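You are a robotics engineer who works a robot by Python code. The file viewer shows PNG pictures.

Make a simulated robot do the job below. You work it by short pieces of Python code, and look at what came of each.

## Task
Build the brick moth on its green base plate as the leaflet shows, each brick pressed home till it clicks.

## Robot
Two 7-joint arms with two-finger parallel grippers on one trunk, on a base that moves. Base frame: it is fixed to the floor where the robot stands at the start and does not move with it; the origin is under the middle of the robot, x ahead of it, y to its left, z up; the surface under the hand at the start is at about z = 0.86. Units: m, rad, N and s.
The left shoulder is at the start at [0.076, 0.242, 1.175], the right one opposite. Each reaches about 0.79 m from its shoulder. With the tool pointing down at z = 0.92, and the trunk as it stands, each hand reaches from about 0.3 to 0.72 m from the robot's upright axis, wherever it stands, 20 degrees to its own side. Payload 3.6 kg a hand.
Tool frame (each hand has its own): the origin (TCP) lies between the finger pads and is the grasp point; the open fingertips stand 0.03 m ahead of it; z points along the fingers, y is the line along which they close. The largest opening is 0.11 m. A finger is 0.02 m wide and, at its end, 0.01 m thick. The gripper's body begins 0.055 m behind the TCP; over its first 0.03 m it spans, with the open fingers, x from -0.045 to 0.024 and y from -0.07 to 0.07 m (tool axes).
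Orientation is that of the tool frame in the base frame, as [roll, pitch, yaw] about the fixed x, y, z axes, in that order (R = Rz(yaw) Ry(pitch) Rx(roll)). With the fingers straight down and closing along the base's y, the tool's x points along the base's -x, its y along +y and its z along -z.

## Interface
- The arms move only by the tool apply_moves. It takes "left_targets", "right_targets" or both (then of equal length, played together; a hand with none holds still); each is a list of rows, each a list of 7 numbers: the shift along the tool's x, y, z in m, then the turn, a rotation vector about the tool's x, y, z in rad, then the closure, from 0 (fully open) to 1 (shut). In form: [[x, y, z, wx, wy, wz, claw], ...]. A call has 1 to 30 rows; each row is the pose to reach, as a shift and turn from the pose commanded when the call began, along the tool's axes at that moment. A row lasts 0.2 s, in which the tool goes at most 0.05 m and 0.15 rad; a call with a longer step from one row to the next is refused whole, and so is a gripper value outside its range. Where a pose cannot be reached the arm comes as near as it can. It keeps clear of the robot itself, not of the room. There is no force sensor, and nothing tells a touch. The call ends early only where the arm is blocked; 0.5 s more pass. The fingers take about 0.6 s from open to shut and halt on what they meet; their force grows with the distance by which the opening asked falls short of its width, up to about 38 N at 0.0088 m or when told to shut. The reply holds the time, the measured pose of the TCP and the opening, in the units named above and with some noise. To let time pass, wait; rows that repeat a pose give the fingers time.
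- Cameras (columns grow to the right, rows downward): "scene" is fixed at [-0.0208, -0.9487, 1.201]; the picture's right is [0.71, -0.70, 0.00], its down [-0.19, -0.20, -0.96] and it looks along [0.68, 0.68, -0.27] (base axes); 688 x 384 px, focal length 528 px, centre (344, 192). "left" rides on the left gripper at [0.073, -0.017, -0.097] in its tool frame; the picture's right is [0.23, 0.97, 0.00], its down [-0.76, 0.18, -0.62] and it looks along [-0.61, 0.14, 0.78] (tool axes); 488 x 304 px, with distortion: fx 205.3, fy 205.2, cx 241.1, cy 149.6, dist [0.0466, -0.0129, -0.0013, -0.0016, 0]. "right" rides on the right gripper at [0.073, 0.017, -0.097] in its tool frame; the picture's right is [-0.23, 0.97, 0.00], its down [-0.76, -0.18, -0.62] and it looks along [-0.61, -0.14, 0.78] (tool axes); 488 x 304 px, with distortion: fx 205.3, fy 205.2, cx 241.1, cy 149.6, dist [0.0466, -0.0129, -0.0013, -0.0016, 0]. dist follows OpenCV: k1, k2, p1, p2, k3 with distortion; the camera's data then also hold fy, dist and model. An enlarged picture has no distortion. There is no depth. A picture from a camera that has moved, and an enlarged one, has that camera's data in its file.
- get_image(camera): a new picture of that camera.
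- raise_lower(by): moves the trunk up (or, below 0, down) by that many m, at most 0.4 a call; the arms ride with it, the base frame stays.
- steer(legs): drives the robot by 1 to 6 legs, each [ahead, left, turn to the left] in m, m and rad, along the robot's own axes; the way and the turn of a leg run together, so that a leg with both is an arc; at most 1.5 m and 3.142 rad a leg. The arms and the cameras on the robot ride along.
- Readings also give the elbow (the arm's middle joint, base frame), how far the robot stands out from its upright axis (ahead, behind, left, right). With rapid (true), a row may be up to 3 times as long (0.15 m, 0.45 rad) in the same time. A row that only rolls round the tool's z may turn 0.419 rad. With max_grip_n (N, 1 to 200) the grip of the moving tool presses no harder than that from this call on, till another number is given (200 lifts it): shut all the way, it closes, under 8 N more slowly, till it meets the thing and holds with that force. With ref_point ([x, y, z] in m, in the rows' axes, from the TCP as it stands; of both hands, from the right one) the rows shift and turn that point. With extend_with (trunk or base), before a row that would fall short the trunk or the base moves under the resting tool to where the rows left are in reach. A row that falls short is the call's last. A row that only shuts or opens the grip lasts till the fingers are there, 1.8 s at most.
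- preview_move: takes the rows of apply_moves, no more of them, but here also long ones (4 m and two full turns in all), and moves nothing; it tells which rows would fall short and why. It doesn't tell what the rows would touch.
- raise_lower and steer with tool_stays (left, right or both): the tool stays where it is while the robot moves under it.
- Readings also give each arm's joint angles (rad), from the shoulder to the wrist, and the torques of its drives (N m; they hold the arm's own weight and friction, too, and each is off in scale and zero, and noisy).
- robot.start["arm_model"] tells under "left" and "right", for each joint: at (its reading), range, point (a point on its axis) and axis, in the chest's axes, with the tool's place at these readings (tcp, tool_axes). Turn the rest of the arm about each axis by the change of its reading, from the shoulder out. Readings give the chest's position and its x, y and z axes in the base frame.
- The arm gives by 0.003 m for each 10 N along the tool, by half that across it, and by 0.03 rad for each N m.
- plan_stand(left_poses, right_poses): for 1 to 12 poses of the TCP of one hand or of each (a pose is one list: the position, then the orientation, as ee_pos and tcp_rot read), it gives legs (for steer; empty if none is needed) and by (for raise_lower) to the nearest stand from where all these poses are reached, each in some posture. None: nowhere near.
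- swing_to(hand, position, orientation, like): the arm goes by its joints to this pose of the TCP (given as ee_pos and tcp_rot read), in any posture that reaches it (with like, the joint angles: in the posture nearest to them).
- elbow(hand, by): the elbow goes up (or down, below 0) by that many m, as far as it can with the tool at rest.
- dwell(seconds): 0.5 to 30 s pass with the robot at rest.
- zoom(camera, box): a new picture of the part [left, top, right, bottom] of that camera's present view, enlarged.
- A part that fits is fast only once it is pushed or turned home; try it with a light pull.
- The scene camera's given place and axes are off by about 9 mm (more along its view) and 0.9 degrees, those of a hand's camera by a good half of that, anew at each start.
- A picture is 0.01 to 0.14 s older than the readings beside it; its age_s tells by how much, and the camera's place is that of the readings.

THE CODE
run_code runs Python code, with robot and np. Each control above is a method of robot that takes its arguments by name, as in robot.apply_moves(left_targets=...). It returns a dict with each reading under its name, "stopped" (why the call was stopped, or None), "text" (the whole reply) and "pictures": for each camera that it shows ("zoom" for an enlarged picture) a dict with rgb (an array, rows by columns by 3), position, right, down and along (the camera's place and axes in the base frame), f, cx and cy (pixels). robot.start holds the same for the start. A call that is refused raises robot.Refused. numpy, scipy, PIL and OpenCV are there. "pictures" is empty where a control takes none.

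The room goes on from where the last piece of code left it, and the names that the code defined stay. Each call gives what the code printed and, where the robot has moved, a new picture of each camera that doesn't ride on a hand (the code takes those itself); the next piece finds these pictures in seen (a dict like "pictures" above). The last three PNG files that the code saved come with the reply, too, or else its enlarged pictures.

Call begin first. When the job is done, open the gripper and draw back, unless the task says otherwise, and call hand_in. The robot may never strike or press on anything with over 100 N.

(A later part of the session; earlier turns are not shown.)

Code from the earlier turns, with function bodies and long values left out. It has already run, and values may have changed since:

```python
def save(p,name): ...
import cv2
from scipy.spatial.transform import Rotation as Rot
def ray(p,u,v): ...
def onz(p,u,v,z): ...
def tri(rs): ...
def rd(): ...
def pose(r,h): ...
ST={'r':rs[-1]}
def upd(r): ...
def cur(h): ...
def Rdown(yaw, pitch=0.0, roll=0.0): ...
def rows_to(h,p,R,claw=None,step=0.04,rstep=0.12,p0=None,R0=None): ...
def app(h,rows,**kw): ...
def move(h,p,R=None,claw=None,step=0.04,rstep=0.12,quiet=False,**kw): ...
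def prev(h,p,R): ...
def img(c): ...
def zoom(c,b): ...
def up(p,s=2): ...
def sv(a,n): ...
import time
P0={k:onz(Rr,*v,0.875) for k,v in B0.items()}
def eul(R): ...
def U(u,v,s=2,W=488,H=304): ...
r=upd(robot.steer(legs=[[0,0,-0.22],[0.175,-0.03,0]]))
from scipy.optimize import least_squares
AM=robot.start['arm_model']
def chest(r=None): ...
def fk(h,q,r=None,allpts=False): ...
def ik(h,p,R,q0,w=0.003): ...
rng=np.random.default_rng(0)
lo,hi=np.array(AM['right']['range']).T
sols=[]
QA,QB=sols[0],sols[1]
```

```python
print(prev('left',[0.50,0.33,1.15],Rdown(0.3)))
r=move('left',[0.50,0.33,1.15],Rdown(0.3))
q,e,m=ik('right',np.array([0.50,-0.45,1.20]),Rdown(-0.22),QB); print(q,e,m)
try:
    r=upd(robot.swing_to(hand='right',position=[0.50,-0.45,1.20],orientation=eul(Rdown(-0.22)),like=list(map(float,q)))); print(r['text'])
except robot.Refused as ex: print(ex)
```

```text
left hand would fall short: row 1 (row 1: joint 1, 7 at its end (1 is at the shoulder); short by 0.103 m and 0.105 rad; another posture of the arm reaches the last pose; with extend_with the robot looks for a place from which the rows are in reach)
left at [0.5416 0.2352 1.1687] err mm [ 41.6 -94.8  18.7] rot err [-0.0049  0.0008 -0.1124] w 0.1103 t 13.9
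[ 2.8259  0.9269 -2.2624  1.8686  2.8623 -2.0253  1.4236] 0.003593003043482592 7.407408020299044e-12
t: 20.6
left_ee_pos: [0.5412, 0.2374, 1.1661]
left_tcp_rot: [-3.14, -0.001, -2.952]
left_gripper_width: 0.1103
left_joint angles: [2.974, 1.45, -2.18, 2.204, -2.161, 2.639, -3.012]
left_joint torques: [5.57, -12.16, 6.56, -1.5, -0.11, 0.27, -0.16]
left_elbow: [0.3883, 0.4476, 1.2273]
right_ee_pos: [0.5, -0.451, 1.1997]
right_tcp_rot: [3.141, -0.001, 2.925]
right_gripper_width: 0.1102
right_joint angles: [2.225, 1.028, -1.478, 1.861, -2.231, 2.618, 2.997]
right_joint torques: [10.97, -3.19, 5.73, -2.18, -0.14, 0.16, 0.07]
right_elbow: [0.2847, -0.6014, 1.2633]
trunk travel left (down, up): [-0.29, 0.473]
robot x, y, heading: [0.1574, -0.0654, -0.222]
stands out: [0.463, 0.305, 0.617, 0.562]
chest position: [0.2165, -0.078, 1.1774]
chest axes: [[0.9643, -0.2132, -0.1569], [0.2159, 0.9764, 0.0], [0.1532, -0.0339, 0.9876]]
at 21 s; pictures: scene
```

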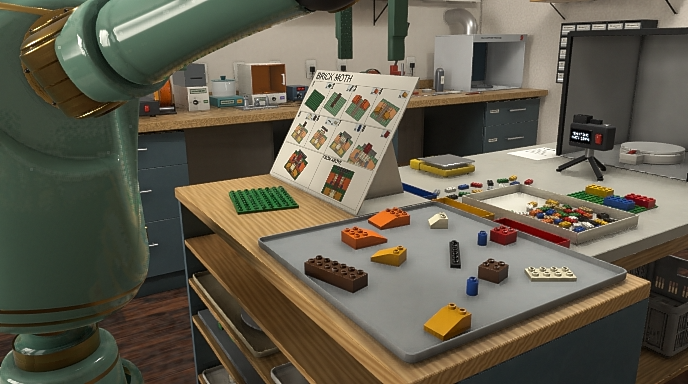

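```python
q,e,m=ik('right',np.array([0.58,-0.52,1.08]),Rdown(0.0),QB); print(q,e,m)
try:
    r=upd(robot.swing_to(hand='right',position=[0.58,-0.52,1.08],orientation=eul(Rdown(0.0)),like=list(map(float,q)))); print(r['text'])
except robot.Refused as ex: print(ex)
lo,hi=np.array(AM['left']['range']).T
sl=[]
for i in range(30):
    q,e,m=ik('left',np.array([0.58,0.33,1.05]),Rdown(-1.7),rng.uniform(lo,hi))
    if e<2e-3 and not any(np.linalg.norm(q-s)<0.3 for s in sl):
        sl.append(q); print(q,round(m,2),'elbow',fk('left',q,allpts=True)[2][3])
```

```text
[ 1.9931  1.0206 -1.6368  1.6237  2.4565 -2.1364  1.1306] 4.478456996110742e-05 0.4058015382315405
t: 26.8
left_ee_pos: [0.5415, 0.2373, 1.1662]
left_tcp_rot: [-3.14, -0.001, -2.952]
left_gripper_width: 0.1103
left_joint angles: [2.967, 1.449, -2.155, 2.199, -2.173, 2.663, -3.03]
left_joint torques: [4.77, -13.03, 6.84, -1.47, -0.13, 0.28, -0.17]
left_elbow: [0.3896, 0.4478, 1.2227]
right_ee_pos: [0.5795, -0.5197, 1.0782]
right_tcp_rot: [3.139, 0.003, 3.138]
right_gripper_width: 0.1102
right_joint angles: [2.028, 1.023, -1.667, 1.632, 2.466, -2.124, 1.129]
right_joint torques: [13.46, -1.48, 6.75, -0.27, -0.14, 0.06, 0.13]
right_elbow: [0.3032, -0.603, 1.2242]
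trunk travel left (down, up): [-0.29, 0.473]
robot x, y, heading: [0.1575, -0.0654, -0.222]
stands out: [0.559, 0.305, 0.617, 0.56]
chest position: [0.2175, -0.0784, 1.1729]
chest axes: [[0.9638, -0.2131, -0.1604], [0.2159, 0.9764, 0.0], [0.1566, -0.0346, 0.9871]]
[ 1.9604 -0.2504  1.5282  2.1079  0.7336  1.8707 -0.7955] 0.15 elbow [0.5719 0.0407 1.2414]
[ 0.6399  2.0174 -0.5323  2.1079 -1.7218  1.6327  1.4528] 0.41 elbow [0.3176 0.4421 1.2892]
[ 0.7227  1.962  -0.5652  2.1083  2.3971 -1.7198 -0.6509] 0.41 elbow [0.3179 0.4488 1.2714]
[-0.6458  1.3873  1.1464  2.1082  2.6    -2.4801 -0.1198] 0.26 elbow [0.3421 0.461  1.1399]
[-0.6773  1.3897  1.1732  2.1078 -2.4667  2.4669  1.0926] 0.4 elbow [0.3415 0.4613 1.1416]
at 27 s; pictures: scene
```

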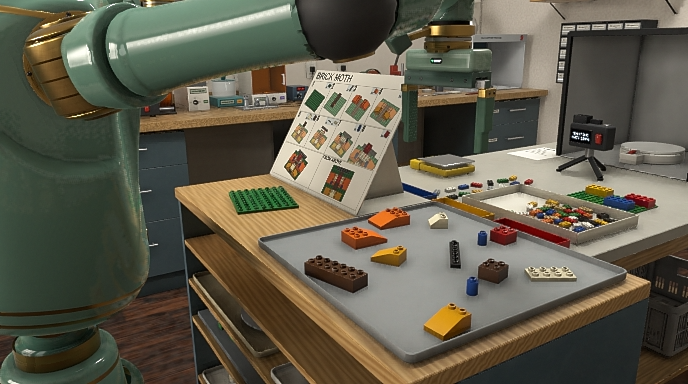

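```python
pl=np.array([0.62,0.30,1.0]); Rl=Rdown(-1.55,0.75)
sl=[]
for i in range(40):
    q,e,m=ik('left',pl,Rl,rng.uniform(lo,hi))
    if e<2e-3 and not any(np.linalg.norm(q-s)<0.3 for s in sl):
        sl.append(q); print(q,round(m,2),'elbow',fk('left',q,allpts=True)[2][3])
L=img('left'); sv(up(L),'l.png')
Rr=img('right'); sv(up(Rr),'r.png')
```

```text
[-0.2916  1.2218  0.6718  1.7478  2.6708 -1.975  -0.6208] 0.19 elbow [0.3348 0.4501 1.0793]
[ 0.6809  1.8243 -0.8421  1.7479 -0.9904  1.3912  1.098 ] 0.74 elbow [0.3435 0.4566 1.2291]
[-0.1864  2.3188 -0.6309  1.7473 -2.5349 -1.2493 -2.0241] 0.25 elbow [0.4282 0.3692 1.3497]
[ 1.6043  1.7432 -1.562   1.7482  2.7872 -1.5709 -1.0093] 0.08 elbow [0.3319 0.4641 1.1732]
[-0.3825  1.2572  0.7152  1.7474 -1.698   1.9119  1.233 ] 0.77 elbow [0.3327 0.4539 1.0917]
at 27 s; pictures: l.png, r.png
```

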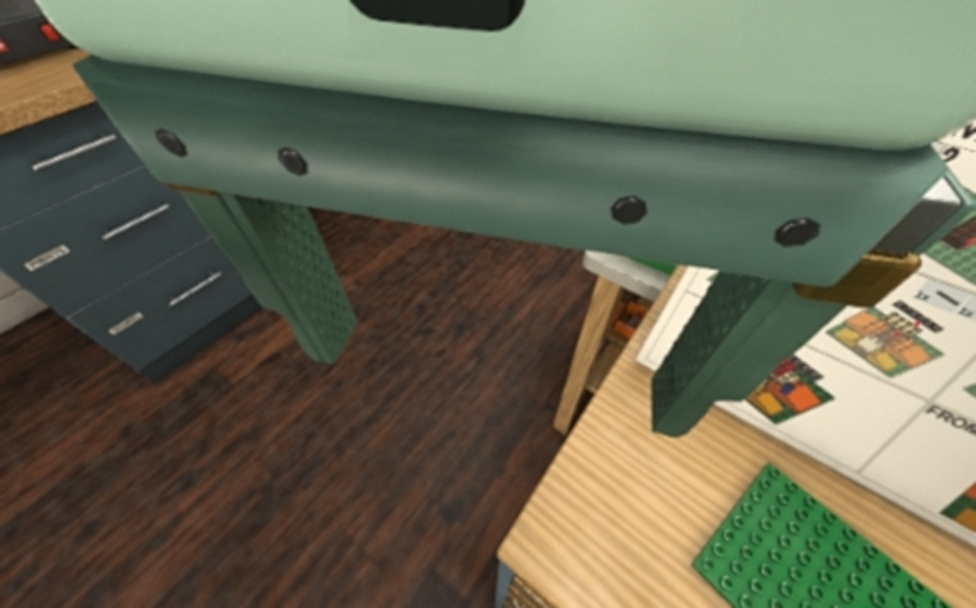

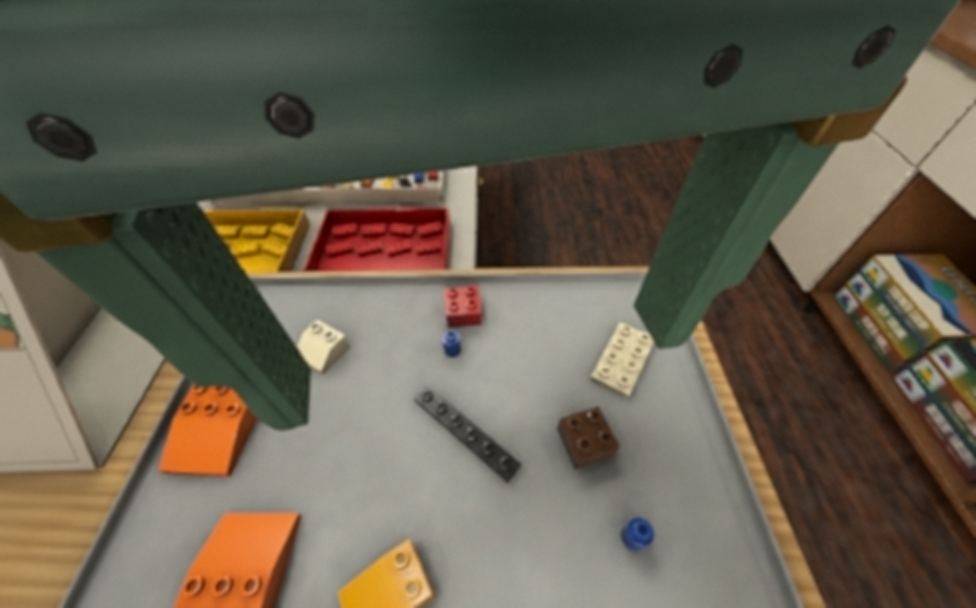

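```python
pl=np.array([0.60,0.36,1.12])
q,e,m=ik('left',pl,Rl,sl[1]); print(q,e,m)
try:
    r=upd(robot.swing_to(hand='left',position=list(map(float,pl)),orientation=eul(Rl),like=list(map(float,q)))); print(r['text'])
except robot.Refused as ex: print(ex)
def smove(h,p,R=None,**kw):
    if R is None: R=cur(h)[1]
    rows=rows_to(h,p,R,step=0.04,rstep=0.12)
    if len(rows)>30: rows=rows_to(h,p,R,step=0.1,rstep=0.3)
    t=robot.preview_move(**{h+'_targets':rows})['text']
    if 'every row' not in t: raise RuntimeError('unreachable '+t)
    return move(h,p,R,**kw)
r=smove('left',[0.62,0.30,1.0],Rl)
L=img('left'); sv(up(L),'l.png')
```

```text
[ 0.8074  1.96   -0.7296  1.5764 -1.1117  1.8763  0.9325] 8.267696146453893e-06 0.6056438749071529
t: 31.2
left_ee_pos: [0.6, 0.3605, 1.1178]
left_tcp_rot: [-3.141, 0.75, 1.585]
left_gripper_width: 0.1103
left_joint angles: [0.775, 1.962, -0.726, 1.573, -1.096, 1.861, 0.916]
left_joint torques: [4.23, 19.45, 8.49, -0.97, 0.42, 0.66, -0.22]
left_elbow: [0.3117, 0.4505, 1.2695]
right_ee_pos: [0.5796, -0.5197, 1.0786]
right_tcp_rot: [3.141, 0.003, 3.138]
right_gripper_width: 0.1102
right_joint angles: [2.004, 1.023, -1.651, 1.628, 2.454, -2.122, 1.127]
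right_joint torques: [13.22, -1.52, 7.0, -0.61, -0.1, 0.04, 0.09]
right_elbow: [0.3032, -0.603, 1.2242]
trunk travel left (down, up): [-0.29, 0.473]
robot x, y, heading: [0.1575, -0.0654, -0.222]
stands out: [0.559, 0.305, 0.695, 0.559]
chest position: [0.2165, -0.0785, 1.1771]
chest axes: [[0.9644, -0.2132, -0.1565], [0.2159, 0.9764, -0.0001], [0.1528, -0.0337, 0.9877]]
left at [0.6198 0.2987 1.0017] err mm [-0.2 -1.3  1.7] rot err [-0.001  -0.0005  0.0058] w 0.1103 t 32.6
at 33 s; pictures: scene, l.png
```

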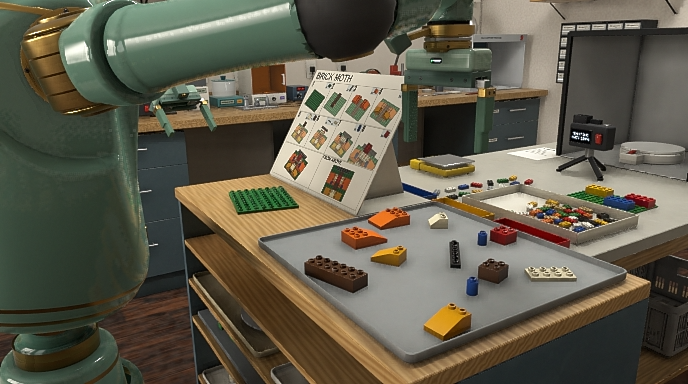

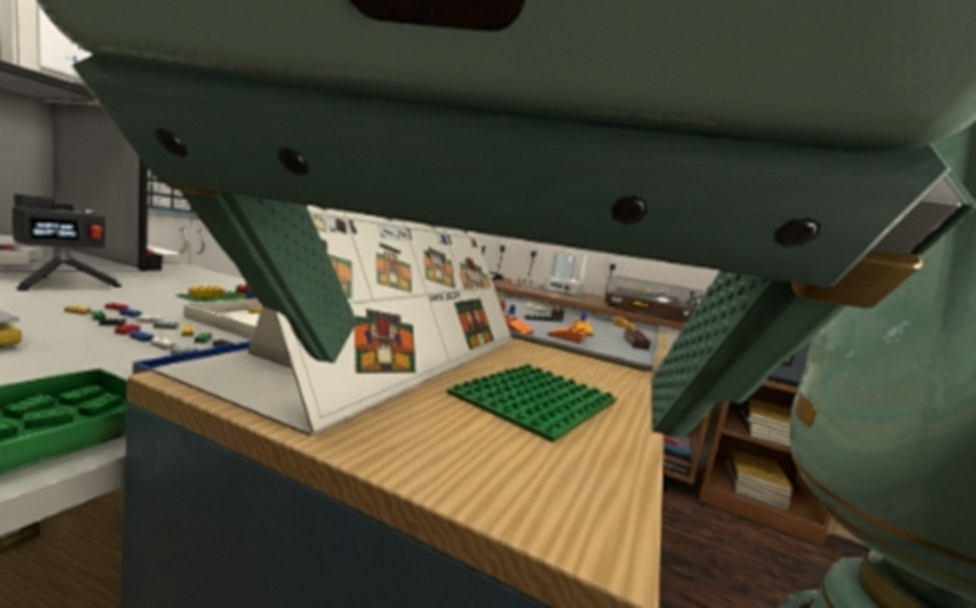

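```python
r=smove('right',[0.56,-0.30,1.05],Rdown(-0.2))
r=smove('right',[0.57,-0.01,1.0],Rdown(-0.42))
print(r['text'])
Rr=img('right'); sv(up(Rr),'r.png')
z=zoom('right',[140,20,340,146]); sv(up(z),'z0.png'); print({k:v for k,v in z.items() if k!='rgb'},z['rgb'].shape)
```

```text
right at [ 0.5603 -0.2973  1.0502] err mm [0.3 2.7 0.2] rot err [-0.0035  0.0058  0.0024] w 0.1102 t 34.4
right at [ 0.5685 -0.0139  0.9998] err mm [-1.5 -3.9 -0.2] rot err [ 0.0022 -0.0064  0.0014] w 0.1102 t 36.6
t: 36.6
left_ee_pos: [0.6199, 0.2976, 1.0009]
left_tcp_rot: [-3.141, 0.747, 1.595]
left_gripper_width: 0.1103
left_joint angles: [0.752, 1.799, -0.902, 1.747, -1.028, 1.396, 1.121]
left_joint torques: [5.51, 17.2, 8.7, 0.36, 0.46, 0.42, -0.1]
left_elbow: [0.3395, 0.4578, 1.2262]
right_ee_pos: [0.5685, -0.0139, 0.9998]
right_tcp_rot: [3.137, 0.005, 2.723]
right_gripper_width: 0.1102
right_joint angles: [1.963, -0.216, -1.761, 1.436, 2.321, -1.634, 2.295]
right_joint torques: [12.91, 3.21, 7.0, -1.27, -0.19, 0.17, 0.02]
right_elbow: [0.4876, -0.2905, 1.2405]
right joints allow a turn about the tool's z of: [1.222, -5.934]
trunk travel left (down, up): [-0.29, 0.473]
robot x, y, heading: [0.1574, -0.0654, -0.222]
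stands out: [0.449, 0.305, 0.636, 0.305]
chest position: [0.2157, -0.0769, 1.1792]
chest axes: [[0.9646, -0.2134, -0.1548], [0.216, 0.9764, 0.0001], [0.1511, -0.0335, 0.988]]
{'position': array([0.5086, 0.0304, 1.0967]), 'right': array([0.6047, 0.7965, 0.0067]), 'down': array([ 0.62  , -0.476 ,  0.6238]), 'along': array([ 0.5   , -0.373 , -0.7816]), 'f': 506.1, 'cx': 246.0, 'cy': 315.2, 'age_s': 0.086} (308, 488, 3)
at 37 s; pictures: scene, r.png, z0.png
```

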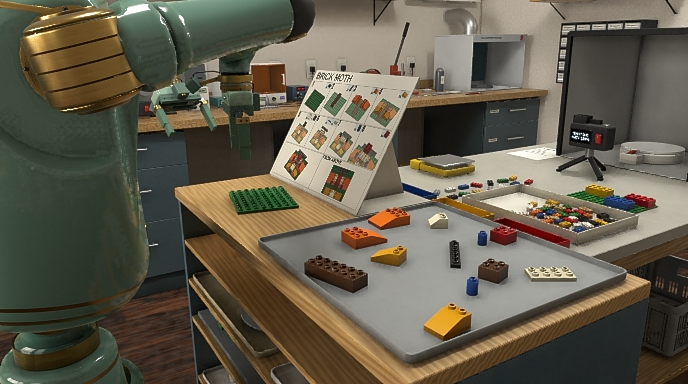

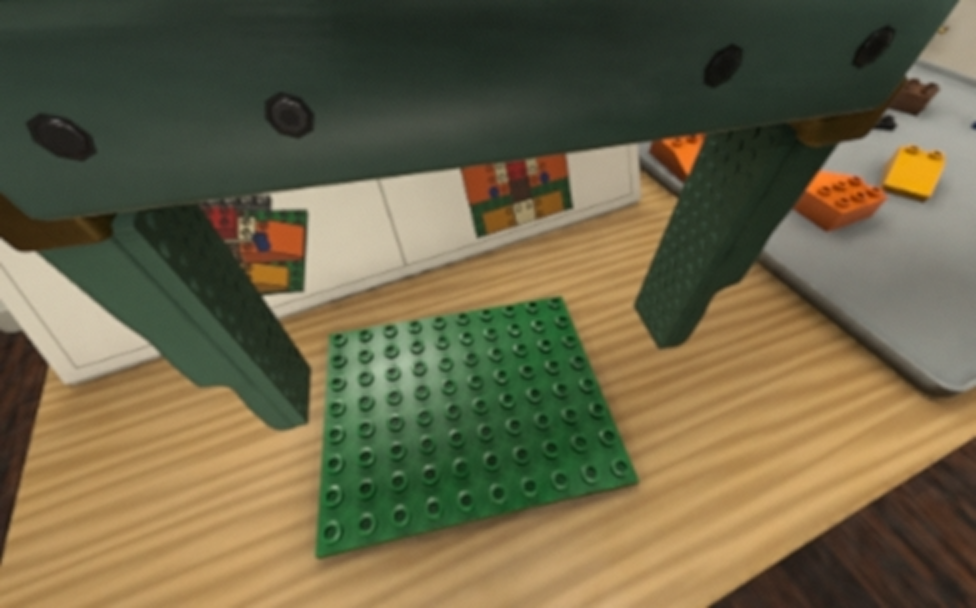

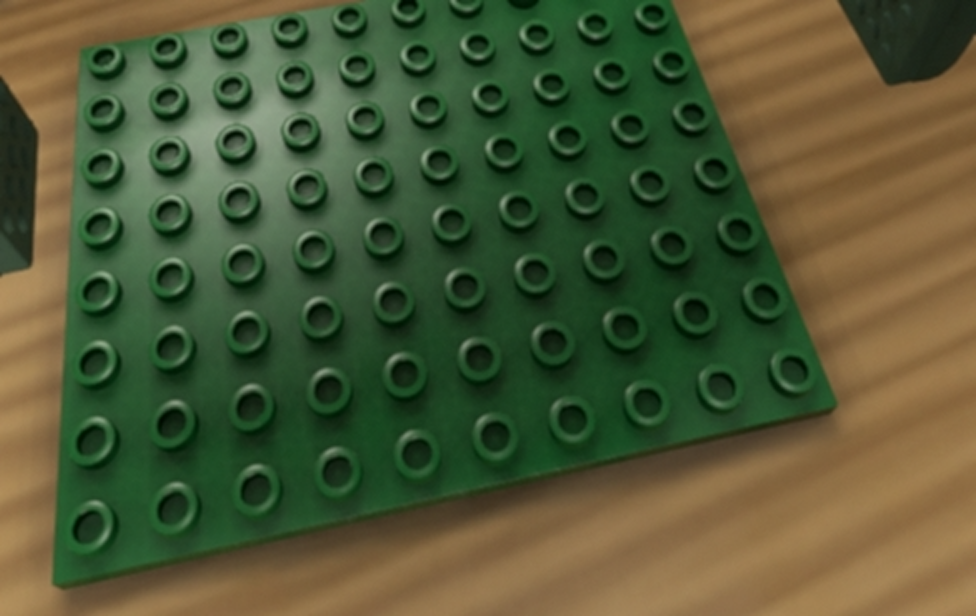

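```python
from scipy.ndimage import map_coordinates, gaussian_filter
CAL={'right':np.zeros(7),'left':np.zeros(7),'scene':np.zeros(7)}   # dt(3) in cam axes, dr(3), focal scale
def camRT(p,cal=None):
    Rc=np.array([p['right'],p['down'],p['along']]).T
    u,s,vt=np.linalg.svd(Rc); Rc=u@vt
    c=CAL[p['cam']] if cal is None else cal
    return np.array(p['position'])+Rc@c[:3], Rc@Rot.from_rotvec(c[3:6]).as_matrix(), 1+c[6]
def proj(p,X,cal=None):
    o,Rc,fs=camRT(p,cal); Y=(np.atleast_2d(X)-o)@Rc
    x=Y[:,0]/Y[:,2]*fs; y=Y[:,1]/Y[:,2]*fs
    if p.get('dist') is not None:
        k1,k2,p1,p2,k3=p['dist']; r2=x*x+y*y; g=1+k1*r2+k2*r2*r2
        x,y=x*g+2*p1*x*y+p2*(r2+2*x*x), y*g+p1*(r2+2*y*y)+2*p2*x*y
    return np.c_[p['f']*x+p['cx']-0.5,p.get('fy',p['f'])*y+p['cy']-0.5]
def ray(p,u,v):
    u=u+0.5;v=v+0.5
    f=p['f']; fy=p.get('fy',f)
    if p.get('dist') is not None:
        K=np.array([[f,0,p['cx']],[0,fy,p['cy']],[0,0,1.]])
        x,y=cv2.undistortPoints(np.array([[[u,v]]],float),K,np.array(p['dist']))[0,0]
    else: x,y=(u-p['cx'])/f,(v-p['cy'])/fy
    o,Rc,fs=camRT(p); d=Rc@np.array([x/fs,y/fs,1]); return o,d/np.linalg.norm(d)
def img(c):
    p=robot.get_image(camera=c)['pictures'][c]; p['cam']=c; return p
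def zoom(c,b):
    p=robot.zoom(camera=c,box=[int(round(x)) for x in b])['pictures']['zoom']; p['cam']=c; return p
def tiles(c,X,zf=4,pad=4):
    p=img(c); uv=proj(p,X); H,W=p['rgb'].shape[:2]
    a=np.maximum(uv.min(0)-pad,0); b=np.minimum(uv.max(0)+pad,[W,H])
    w,h=W/zf,H/zf; out=[]
    def cs(a,b,w,W):
        n=int(max(1,np.ceil((b-a-0.15*w)/(0.85*w))))
        if n==1 and b-a>w: n=2
        xs=[(a+b)/2] if n==1 else np.linspace(a+w/2,b-w/2,n)
        return np.clip(xs,w/2,W-w/2)
    for y in cs(a[1],b[1],h,H):
        for x in cs(a[0],b[0],w,W): out.append(zoom(c,[x-w/2,y-h/2,x+w/2,y+h/2]))
    return out
def sample(ts,X):
    out=np.zeros((len(X),3)); best=np.full(len(X),-1.0)
    for t in ts:
        uv=proj(t,X); H,W=t['rgb'].shape[:2]
        m=np.minimum(np.minimum(uv[:,0],W-1-uv[:,0]),np.minimum(uv[:,1],H-1-uv[:,1]))
        k=(m>best)&(m>=0)
        if k.any():
            for ch in range(3): out[k,ch]=map_coordinates(t['rgb'][...,ch].astype(np.float32),[uv[k,1],uv[k,0]],order=1)
            best[k]=m[k]
    return out,best>=0
def rect(ts,c,ex,ey,w,h,res=0.0002):
    nx,ny=int(round(w/res)),int(round(h/res))
    gx,gy=np.meshgrid((np.arange(nx)-(nx-1)/2)*res,((ny-1)/2-np.arange(ny))*res)
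    X=np.array(c)+gx.reshape(-1,1)*np.array(ex)+gy.reshape(-1,1)*np.array(ey)
    return sample(ts,X)[0].reshape(ny,nx,3)
def bright(a,g=0.7): return (255*(np.clip(a,0,255)/255.)**g).astype(np.uint8)
def axes(yaw): return np.array([np.sin(yaw),-np.cos(yaw),0]),np.array([np.cos(yaw),np.sin(yaw),0])   # ex: to the robot's right, ey: ahead
def boxpts(c,yaw,w,h,zs=(0,)):
    ex,ey=axes(yaw); return np.array([np.array(c)+sx*w/2*ex+sy*h/2*ey+np.array([0,0,z]) for sx in(-1,1) for sy in(-1,1) for z in zs])
upd(rd()); print(cur('right'))
pc=np.array([0.607,-0.02,0.87])
t0=time.time(); ts=tiles('right',boxpts(pc,-0.42,0.18,0.15),4); print(len(ts),time.time()-t0)
sv(bright(rect(ts,pc,*axes(-0.42),0.19,0.16)),'z0.png')
```

```text
(array([ 0.5689, -0.0136,  0.9993]), array([[-0.9137,  0.4064,  0.0064],
       [ 0.4065,  0.9137,  0.0022],
       [-0.005 ,  0.0046, -1.    ]]))
6 3.1423897743225098
at 37 s; pictures: scene, z0.png
```

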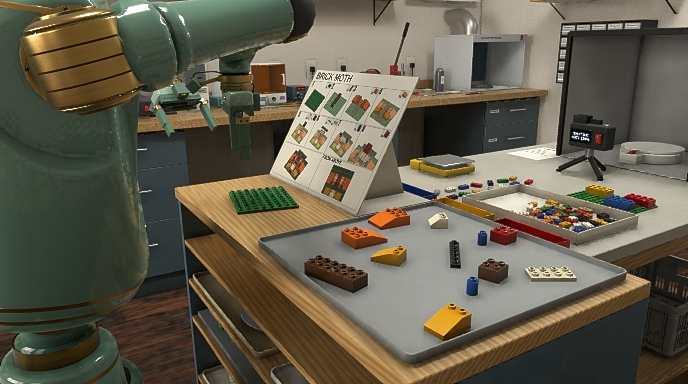

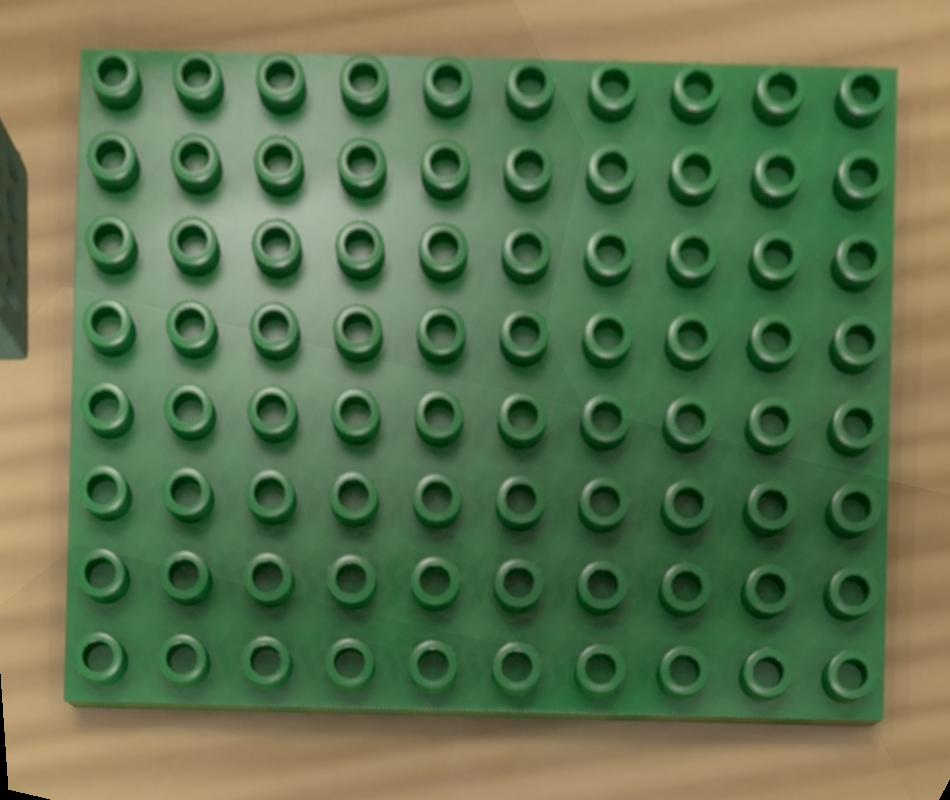

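```python
views=[dict(ts=ts,tool=cur('right'))]
def viewpose(target,yaw,pitch,roll,dist,ang=0.47):
    R=Rdown(yaw,pitch,roll); cam=np.array([0.073,0.017,-0.097])
    d=np.array([-np.sin(ang),-0.08,np.cos(ang)]); d/=np.linalg.norm(d)
    return np.array(target)-R@(cam+d*dist),R
for (yaw,pi,ro,di) in [(-0.42,0,0,0.21),(-0.9,0,0,0.25),(-0.42,0.3,0,0.26),(0.3,0,0.25,0.25),(0.4,-0.25,0,0.24),(1.15,0,0,0.22),(1.15,0.1,-0.25,0.28),(1.6,0,0,0.26)]:
    p,R=viewpose(pc,yaw,pi,ro,di)
    try: smove('right',p,R)
    except RuntimeError as ex: print(p,ex); continue
    upd(robot.dwell(seconds=1.0))
    t=tiles('right',boxpts(pc,-0.44,0.18,0.15),4)
    views.append(dict(ts=t,tool=cur('right')))
print(len(views))
ims=[cv2.resize(bright(rect(v['ts'],pc,*axes(-0.44),0.19,0.16,0.0004)),(380,320)) for v in views]
while len(ims)%3: ims.append(ims[0]*0)
sv(np.vstack([np.hstack(ims[i:i+3]) for i in range(0,len(ims),3)]),'z0.png')
```

```text
right at [ 0.5855 -0.0102  0.9594] err mm [-1.4883  1.141  -0.2331] rot err [-0.006   0.0027  0.0004] w 0.1102 t 38.0
right at [0.5873 0.0152 0.9946] err mm [ 2.7779  2.1506 -0.5822] rot err [ 0.0059  0.0054 -0.0036] w 0.1102 t 40.4
right at [0.5321 0.0151 0.9855] err mm [-1.5367 -1.7512  0.5323] rot err [-0.0082 -0.0029  0.0034] w 0.1102 t 42.8
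right at [ 0.5791 -0.0585  0.9913] err mm [ 1.869   0.1491 -0.7171] rot err [ 0.0085  0.0016 -0.0054] w 0.1102 t 45.9
right at [ 0.5979 -0.0192  0.99  ] err mm [-3.2235  0.9624 -1.4245] rot err [-0.0031  0.0009  0.0032] w 0.1102 t 48.2
right at [ 0.598  -0.0449  0.9697] err mm [ 2.2469 -1.1004  1.1796] rot err [ 0.0016 -0.0014  0.0026] w 0.1102 t 50.9
right at [ 0.5408 -0.0641  1.0116] err mm [0.4543 0.2338 1.8547] rot err [0.0032 0.0023 0.0039] w 0.1102 t 52.9
right at [ 0.6052 -0.0638  1.0035] err mm [ 0.6364  0.6655 -0.5695] rot err [-0.0029 -0.0027  0.0066] w 0.1102 t 55.3
9
at 56 s; pictures: scene, z0.png
```

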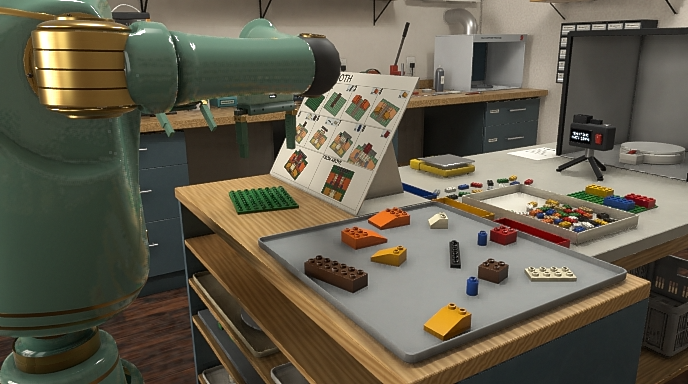

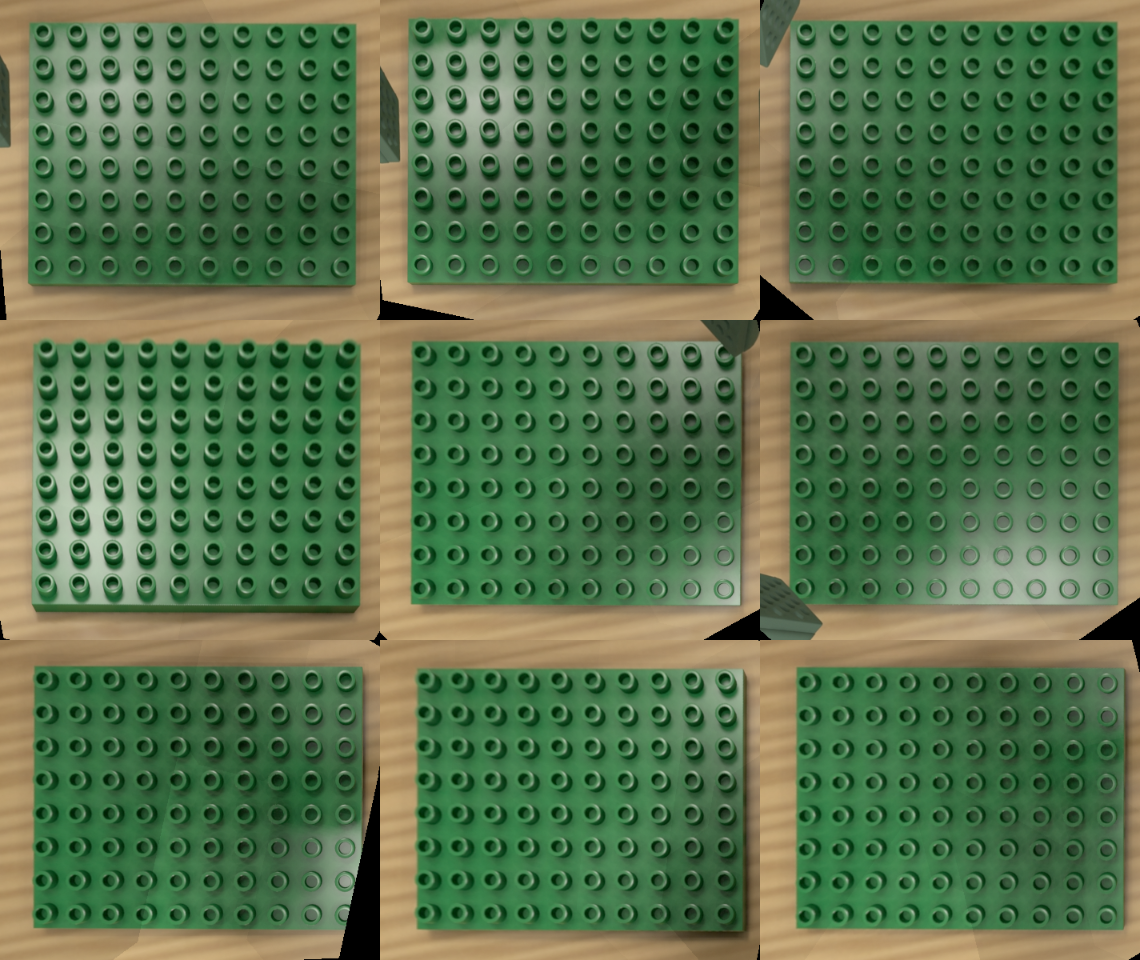

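```python
def ringscore(I,res,radii,sig=1.0):
    G=np.log(I.mean(2)+12); G=gaussian_filter(G,sig); gy,gx=np.gradient(G)
    S=np.zeros_like(G); H,W=G.shape
    for th in np.linspace(0,2*np.pi,48,endpoint=False):
        c,s=np.cos(th),np.sin(th); D=np.sqrt(np.abs(gx*c+gy*s)).astype(np.float32)
        for r_ in radii:
            M=np.float32([[1,0,-c*r_/res],[0,1,-s*r_/res]]); S+=cv2.warpAffine(D,M,(W,H))
    return S
ex,ey=axes(-0.44)
pats=[]
for vi,c in [(0,(-0.008,-0.056)),(5,(0.04,-0.056)),(0,(-0.04,0.04)),(6,(0.056,0.0)),(3,(0,0)),(7,(0,0))]:
    I=rect(views[vi]['ts'],pc+ex*c[0]+ey*c[1],ex,ey,0.036,0.036,0.0001); pats.append(bright(I,0.6))
sv(np.vstack([np.hstack(pats[:3]),np.hstack(pats[3:])]),'z0.png')
for vi in [0,5,6]:
    I=rect(views[vi]['ts'],pc,ex,ey,0.16,0.125,0.0002)
    out=[]
    for r_ in np.arange(0.0024,0.0054,0.0002):
        S=ringscore(I,0.0002,[r_]); 
        from scipy.ndimage import maximum_filter
        m=(S==maximum_filter(S,61)); out.append((round(r_*1000,1),round(float(np.median(np.sort(S[m])[-60:])),2)))
    print(out)
```

```text
[(np.float64(2.4), 16.46), (np.float64(2.6), 17.84), (np.float64(2.8), 20.24), (np.float64(3.0), 21.94), (np.float64(3.2), 20.42), (np.float64(3.4), 17.73), (np.float64(3.6), 17.87), (np.float64(3.8), 19.69), (np.float64(4.0), 20.05), (np.float64(4.2), 18.7), (np.float64(4.4), 16.86), (np.float64(4.6), 16.66), (np.float64(4.8), 17.51), (np.float64(5.0), 17.27), (np.float64(5.2), 15.21), (np.float64(5.4), 13.59)]
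[(np.float64(2.4), 14.57), (np.float64(2.6), 15.61), (np.float64(2.8), 18.48), (np.float64(3.0), 20.58), (np.float64(3.2), 19.6), (np.float64(3.4), 16.74), (np.float64(3.6), 16.5), (np.float64(3.8), 17.85), (np.float64(4.0), 18.31), (np.float64(4.2), 17.04), (np.float64(4.4), 16.04), (np.float64(4.6), 15.66), (np.float64(4.8), 15.94), (np.float64(5.0), 15.14), (np.float64(5.2), 13.63), (np.float64(5.4), 12.7)]
[(np.float64(2.4), 15.54), (np.float64(2.6), 17.01), (np.float64(2.8), 20.7), (np.float64(3.0), 22.06), (np.float64(3.2), 20.33), (np.float64(3.4), 16.91), (np.float64(3.6), 16.36), (np.float64(3.8), 17.75), (np.float64(4.0), 18.04), (np.float64(4.2), 16.89), (np.float64(4.4), 15.39), (np.float64(4.6), 15.14), (np.float64(4.8), 15.74), (np.float64(5.0), 15.65), (np.float64(5.2), 14.77), (np.float64(5.4), 13.49)]
at 56 s; pictures: z0.png
```

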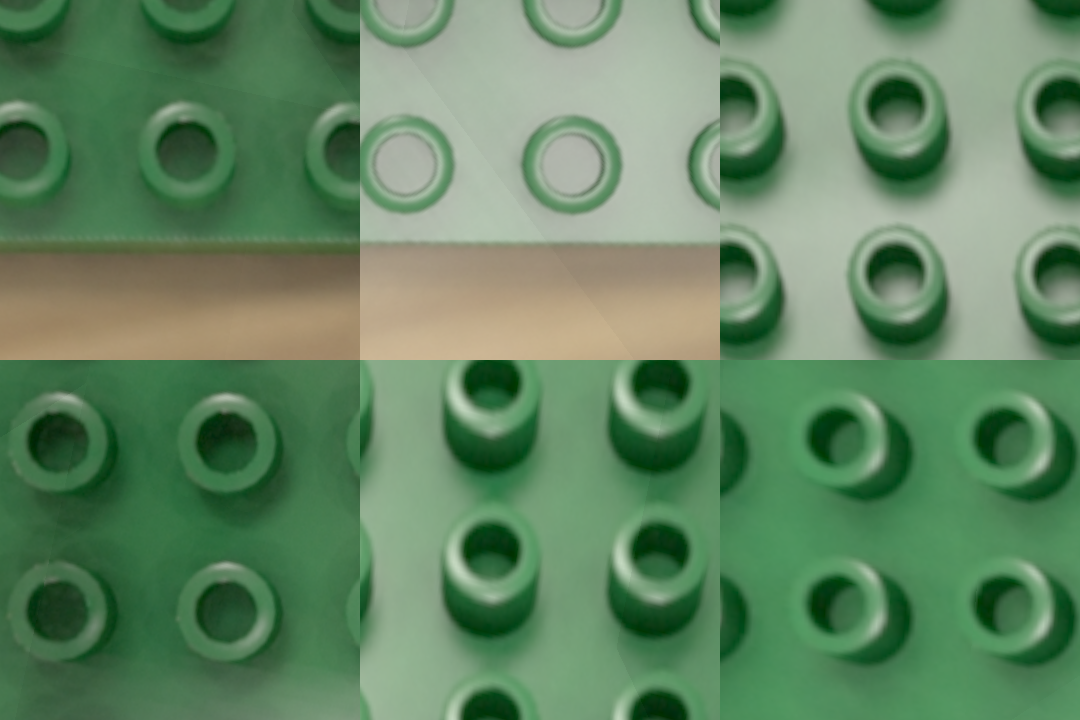

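```python
def peak(S,x,y,rad):
    x0,y0=int(round(x)),int(round(y)); rad=int(rad)
    if x0-rad<1 or y0-rad<1 or x0+rad+2>S.shape[1] or y0+rad+2>S.shape[0]: return None
    W=S[y0-rad:y0+rad+1,x0-rad:x0+rad+1]; j,i=np.unravel_index(W.argmax(),W.shape)
    if i in(0,2*rad) or j in (0,2*rad): return None
    i+=x0-rad;j+=y0-rad
    dx=0.5*(S[j,i-1]-S[j,i+1])/(S[j,i-1]-2*S[j,i]+S[j,i+1]); dy=0.5*(S[j-1,i]-S[j+1,i])/(S[j-1,i]-2*S[j,i]+S[j+1,i])
    return i+dx,j+dy,(S[j,i]-np.median(W))/np.median(W)
def findstuds(ts,c,ex,ey,loc,rad=0.002,res=0.00015,radii=(0.00295,0.00295,0.0039),ret=False):
    # loc: Nx2 predicted offsets in the plane; returns list of (index, point in plane (3D), quality)
    loc=np.array(loc); mid=(loc.max(0)+loc.min(0))/2; wh=loc.max(0)-loc.min(0)+2*rad+0.014
    c0=np.array(c)+mid[0]*ex+mid[1]*ey
    I=rect(ts,c0,ex,ey,wh[0],wh[1],res); ny,nx=I.shape[:2]
    S=gaussian_filter(ringscore(I,res,radii,1.3),1.0); out=[]; px=[]
    for k,l in enumerate(loc-mid):
        pk=peak(S,l[0]/res+(nx-1)/2,(ny-1)/2-l[1]/res,rad/res)
        if pk is None: continue
        out.append((k,c0+ex*(pk[0]-(nx-1)/2)*res+ey*((ny-1)/2-pk[1])*res,pk[2])); px.append(pk)
    if ret:
        J=bright(I,0.55).copy()
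        for pk in px: cv2.circle(J,(int(pk[0]*16),int(pk[1]*16)),int(0.00295/res*16),(255,0,255),1,cv2.LINE_AA,4)
        return out,J
    return out
def raw(t,X):  # ideal normalised camera coordinates (independent of calibration)
    uv=proj(t,X); return np.c_[(uv[:,0]+0.5-t['cx'])/t['f'],(uv[:,1]+0.5-t['cy'])/t['f']]
def normproj(t,X,cal):
    uv=proj(t,X,cal); return np.c_[(uv[:,0]+0.5-t['cx'])/t['f'],(uv[:,1]+0.5-t['cy'])/t['f']]
G=np.array([[i-4.5,3.5-j] for j in range(8) for i in range(10)])
def platepts(x):
    ex,ey=axes(x[3]); return x[:3]+x[4]*(G[:,:1]*ex+G[:,1:]*ey)
def detect_all(views,x,rad):
    obs=[]
    for v in views:
        o=findstuds(v['ts'],x[:3],*axes(x[3]),G*x[4],rad=rad)
        idx=np.array([a[0] for a in o]); X=np.array([a[1] for a in o])
        obs.append((v['ts'][0],idx,raw(v['ts'][0],X)))
    return obs
def bundle(obs,x,cal,freef=True):
    def f(z):
        c=np.r_[z[5:11],z[11] if freef else 0]; P=platepts(z[:5])
        return np.concatenate([((normproj(t,P[idx],c)-n)*230).ravel() for t,idx,n in obs]+[[z[11]*1e-3]])
    s=least_squares(f,np.r_[x,cal],loss='soft_l1',f_scale=0.15,x_scale=1e-3)
    k=0
    for t,idx,n in obs:
        e=s.fun[k:k+2*len(idx)].reshape(-1,2);k+=2*len(idx); print(len(idx),'median',np.median(e,0),'mad',np.median(np.abs(e-np.median(e,0))))
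    return s.x[:5],np.r_[s.x[5:11],s.x[11] if freef else 0]
xp=np.r_[pc+ex*0.001+ey*0.003,-0.44,0.0165]
obs=detect_all(views,xp,0.005)
xp,CAL['right']=bundle(obs,xp,CAL['right']); print(xp,CAL['right'])
obs=detect_all(views,xp,0.0012)
x2,c2=bundle(obs,xp,CAL['right'],False); print(x2*1000,c2*1000)
xp,CAL['right']=bundle(obs,xp,CAL['right']); print(xp*1000,CAL['right']*1000)
```

```text
80 median [-0.2272  0.5693] mad 0.07152082933604115
55 median [-0.3456 -0.2776] mad 0.04363064338024031
80 median [-0.0004  0.9405] mad 0.04683599331883759
68 median [ 1.1741 -0.5316] mad 0.08792779642291049
80 median [ 0.1199 -0.1525] mad 0.08885987815490194
80 median [ 0.5718 -0.0618] mad 0.07707171293963835
80 median [0.0481 0.086 ] mad 0.13590218088814152
80 median [-0.024  -0.0326] mad 0.03891345402620727
80 median [-0.7193 -0.0962] mad 0.04865197310604568
[ 0.6085 -0.0252  0.8699 -0.4379  0.0159] [-0.0036 -0.0051  0.0103 -0.0035  0.0068 -0.0018  0.0084]
74 median [-0.1235  0.4734] mad 0.07572384770195795
80 median [-0.2094 -0.3753] mad 0.07861714414809595
47 median [0.1192 1.0225] mad 0.03913455821303036
11 median [ 0.8586 -0.5663] mad 0.03490758338650829
78 median [ 0.1788 -0.053 ] mad 0.09948156172854522
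76 median [0.658  0.0091] mad 0.07236890951014645
80 median [0.0393 0.1189] mad 0.14859843093611586
80 median [ 0.0465 -0.0743] mad 0.0880063381963251
80 median [-0.6901 -0.0515] mad 0.08665102469402997
[ 608.4569  -25.1831  869.3313 -440.3779   15.8591] [-3.6481 -6.075  12.671  -6.7222  6.3726  0.9617  0.    ]
74 median [-0.0456  0.3854] mad 0.10526067437133552
80 median [-0.2008 -0.3536] mad 0.09447342994552343
47 median [0.0667 1.0293] mad 0.06670152095484838
11 median [ 0.688  -0.5243] mad 0.04722070570794204
78 median [ 0.1423 -0.0883] mad 0.0798862237168242
76 median [0.6644 0.0168] mad 0.06508718660565418
80 median [0.0735 0.0744] mad 0.13717127376794178
80 median [ 0.0198 -0.1119] mad 0.06638312633615279
80 median [-0.723  -0.0686] mad 0.08345762372694043
[ 608.4329  -25.1636  869.282  -442.3525   15.7205] [-3.7881 -5.7686 11.245  -3.5078  6.8662  2.846  17.165 ]
at 56 s; pictures: none, as the robot has not moved
```

```python
obs=detect_all(views,xp,0.003)
def bundle2(obs,x,cal,pitch=None,st=0.0006,sr=0.002,freef=True):
    n=len(obs)
    def f(z):
        xx=z[:5].copy()
        if pitch: xx[4]=pitch
        c=np.r_[z[5:11],z[11] if freef else 0]; P=platepts(xx); out=[]
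        for k,(t,idx,nn) in enumerate(obs):
            d=z[12+6*k:18+6*k]; Q=(P[idx]-xx[:3])@Rot.from_rotvec(d[3:]).as_matrix().T+xx[:3]+d[:3]
            out.append(((normproj(t,Q,c)-nn)*230/0.3).ravel()); out.append(np.r_[d[:3]/st,d[3:]/sr]*0.3)
        return np.concatenate(out+[[z[11]*1e-2,(z[4]-0.016)*1e-2]])
    s=least_squares(f,np.r_[x,cal,np.zeros(6*n)],loss='soft_l1',f_scale=0.7,x_scale=1e-3)
    z=s.x
    for k in range(n): print(len(obs[k][1]),z[12+6*k:18+6*k]*1000)
    print('cost',s.cost,'mad mm',np.median(np.abs(s.fun))*0.3)
    if pitch: z[4]=pitch
    if not freef: z[11]=0
    return z[:5],z[5:12]
for kw in [dict(),dict(pitch=0.016),dict(pitch=0.016,freef=False)]:
    a,b=bundle2(obs,xp,CAL['right'],**kw); print(kw,a*1000,b*1000)
```

```text
80 [ 0.0081  0.5956 -0.5187  4.0981  0.5015 -0.3287]
80 [ 0.4979  0.2309  0.6438 -0.1512 -4.3944  0.7153]
80 [-0.2086  0.8772 -0.3461  2.0404  1.4549 -0.2758]
80 [-0.0744 -1.1618  0.3274  2.3097 -1.0093 -0.2995]
80 [-0.1032 -0.3593  0.6984 -0.5212 -1.0395 -0.1868]
80 [ 0.3657 -0.4639 -0.0653  0.7766 -5.3984 -0.0788]
80 [ 0.1872  0.1574 -0.5267 -1.1107 -0.1573  0.3662]
80 [-0.1119 -0.2882  0.2533 -3.8194 -2.3727 -0.1571]
80 [-0.562   0.2954 -0.4144 -0.5196 -0.6061  0.2542]
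cost 105.9844318440345 mad mm 0.044671335753428694
{} [ 608.2487  -25.2379  869.7509 -438.4328   16.0403] [-3.065  -4.3578  9.3486 -2.763   4.6506 -2.6719  0.508 ]
80 [-0.0007  0.5773 -0.5007  4.0983  0.5012 -0.3287]
80 [ 0.5297  0.2218  0.5597 -0.1495 -4.3933  0.7155]
80 [-0.2045  0.9009 -0.3425  2.0409  1.4542 -0.2757]
80 [-0.0848 -1.1512  0.3525  2.3085 -1.0097 -0.2996]
80 [-0.1079 -0.3423  0.7031 -0.5205 -1.0401 -0.187 ]
80 [ 0.3524 -0.4625 -0.0835  0.7781 -5.3957 -0.0791]
80 [ 0.2121  0.1848 -0.5858 -1.113  -0.1553  0.3659]
80 [-0.1365 -0.3156  0.32   -3.8169 -2.3761 -0.1567]
80 [-0.5548  0.2807 -0.388  -0.5184 -0.6056  0.2543]
cost 105.98687488693191 mad mm 0.04474564823627159
{'pitch': 0.016} [ 608.2376  -25.2338  869.7043 -438.4283   16.    ] [-3.046  -4.505   9.9645 -2.7623  4.6541 -2.6749  0.5131]
80 [-0.0017  0.5789 -0.4987  4.1225  0.4871 -0.3227]
80 [ 0.5381  0.2172  0.5479 -0.1711 -4.409   0.7095]
80 [-0.2044  0.9028 -0.3397  2.0347  1.4652 -0.288 ]
80 [-0.088  -1.1482  0.3577  2.3439 -0.9703 -0.2908]
80 [-0.1093 -0.3399  0.7051 -0.4939 -1.0292 -0.1712]
80 [ 0.3492 -0.4635 -0.0806  0.7753 -5.4678 -0.079 ]
80 [ 0.2176  0.1921 -0.5997 -1.08   -0.1746  0.3735]
80 [-0.1408 -0.3228  0.3287 -3.8659 -2.3543 -0.1707]
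80 [-0.5542  0.2794 -0.3892 -0.5091 -0.6202  0.2483]
cost 106.0262602674097 mad mm 0.04503044710048122
{'pitch': 0.016, 'freef': False} [ 608.2365  -25.2335  869.6957 -438.4124   16.    ] [-3.0419 -4.5159 10.0782 -2.7838  4.6438 -2.6913  0.    ]
at 56 s; pictures: none, as the robot has not moved
```

```python
xp,CAL['right']=a.copy(),b.copy()
PITCH=0.016
# nominal camera mount in the tool frame
Ms=[];Ts=[]
for v in views:
    t=v['ts'][0]; o,Rc,_=camRT(t,np.zeros(7)); p,R=v['tool']; Ms.append(R.T@Rc); Ts.append(R.T@(o-p))
MR=Rot.from_matrix(Ms).mean().as_matrix(); MT=np.mean(Ts,0); print(MR,MT,np.std(Ts,0))
def toolof(t):
    o,Rc,_=camRT(t,np.zeros(7)); R=Rc@MR.T; return o-R@MT,R
def grip(h,w,n=1,**kw):
    c=float(np.clip(1-w/0.11,0,1)); r=app(h,[[0,0,0,0,0,0,c]]*n,**kw); print('width',r[h+'_gripper_width']); return r
r=smove('right',[0.58,-0.04,0.96],Rdown(1.13))
def over(t,Xs,col=(255,0,255),s=2):
    J=cv2.resize(bright(t['rgb']),None,fx=s,fy=s,interpolation=cv2.INTER_CUBIC)
    for X in Xs:
        uv=(proj(t,X)+0.5)*s-0.5
        if len(uv)==1: cv2.circle(J,tuple((uv[0]*16).astype(int)),32,col,1,cv2.LINE_AA,4)
        else: cv2.polylines(J,[(uv*16).astype(np.int32)],False,col,1,cv2.LINE_AA,4)
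    return J
def rot180(a): return cv2.rotate(a,cv2.ROTATE_180)
def tipsX(t,w):
    p,R=toolof(t); out=[]
    for s in(-1,1):
        Q=np.array([[0.01,s*w/2,0.0],[0.01,s*w/2,0.03],[-0.01,s*w/2,0.03],[-0.01,s*(w/2+0.01),0.03],[0.01,s*(w/2+0.01),0.03],[0.01,s*w/2,0.03]]); out.append(p+Q@R.T)
    return out
t1=zoom('right',[130,60,380,200]); J1=rot180(over(t1,tipsX(t1,0.1102)))
r=grip('right',0.032); upd(rd())
t2=zoom('right',[190,80,310,156]); J2=rot180(over(t2,tipsX(t2,ST['r']['right_gripper_width'])))
sv(J1,'z0.png'); sv(J2,'z1.png')
Lz=img('left'); uv=proj(Lz,cur('right')[0])[0]; print(uv)
z=zoom('left',[uv[0]-50,uv[1]-40,uv[0]+50,uv[1]+22]); sv(rot180(over(z,[])),'z2.png')
```

```text
[[-0.2272 -0.7617 -0.6068]
 [ 0.9739 -0.1777 -0.1415]
 [-0.0001 -0.6231  0.7821]] [ 0.0728  0.0172 -0.0967] [0.0007 0.0008 0.0004]
right at [ 0.5791 -0.0424  0.9595] err mm [-0.9 -2.4 -0.5] rot err [ 0.0016  0.001  -0.0024] w 0.1102 t 57.6
width 0.0323
[196.9017 145.7446]
at 59 s; pictures: scene, z0.png, z1.png, z2.png
```

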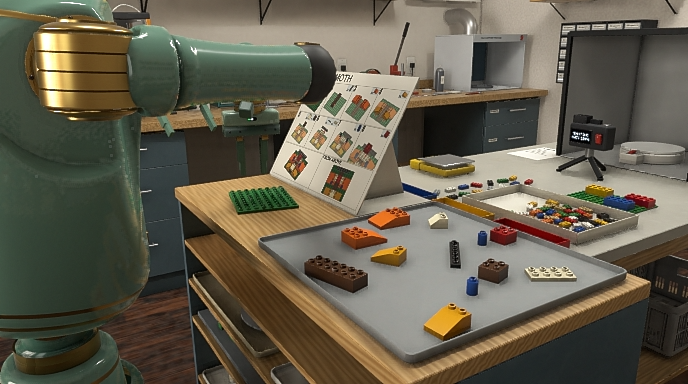

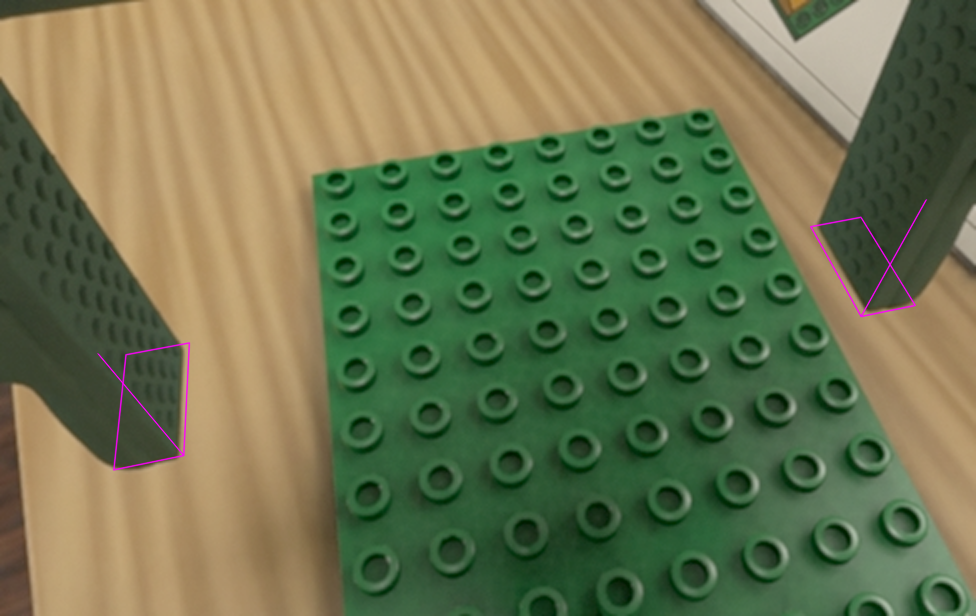

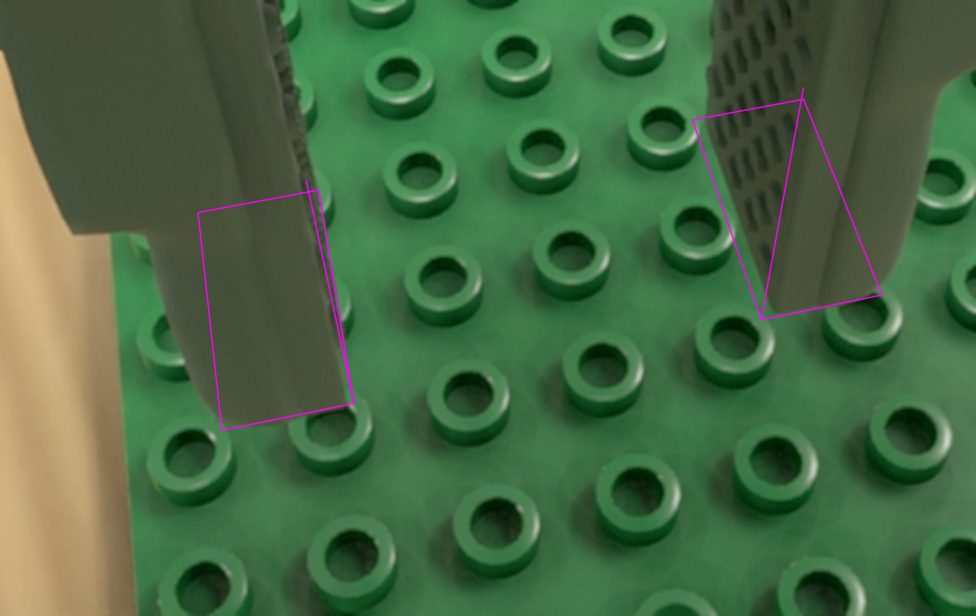

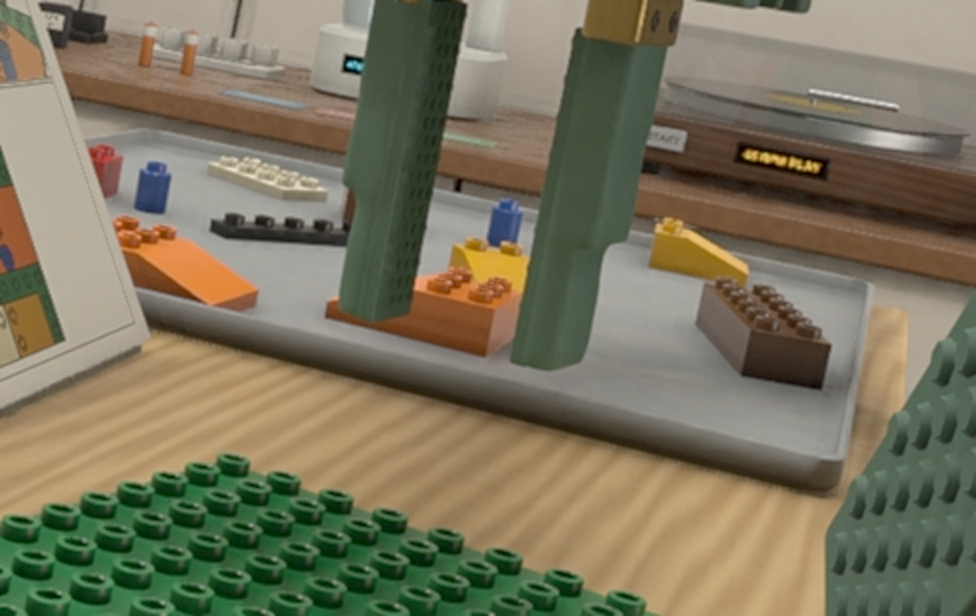

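```python
r=smove('right',[0.55,-0.25,1.05],Rdown(0.3),claw=0.0)
r=smove('right',[0.50,-0.47,1.08],Rdown(-0.22)); upd(rd())
tc=np.array([0.60,-0.49,0.885])
tsT=tiles('right',boxpts(tc,-0.22,0.44,0.44),3); print(len(tsT))
I=bright(rect(tsT,tc,*axes(0),0.5,0.5,0.0005),0.8).copy()
for g in np.arange(-0.2,0.21,0.1):
    k=int(500+g/0.0005); cv2.line(I,(k,0),(k,12),(255,0,255),1); cv2.putText(I,'y%.2f'%(tc[1]-g),(k+2,24),0,0.45,(255,0,255)); cv2.line(I,(0,k),(12,k),(255,0,255),1); cv2.putText(I,'x%.2f'%(tc[0]-g),(14,k+4),0,0.45,(255,0,255))
sv(I,'z0.png')
```

```text
right at [ 0.5496 -0.2482  1.0519] err mm [-0.4  1.8  1.9] rot err [ 0.0005 -0.003   0.0056] w 0.1096 t 61.0
right at [ 0.5003 -0.471   1.0814] err mm [ 0.3 -1.   1.4] rot err [0.0063 0.0027 0.0014] w 0.1096 t 62.7
12
at 63 s; pictures: scene, z0.png
```

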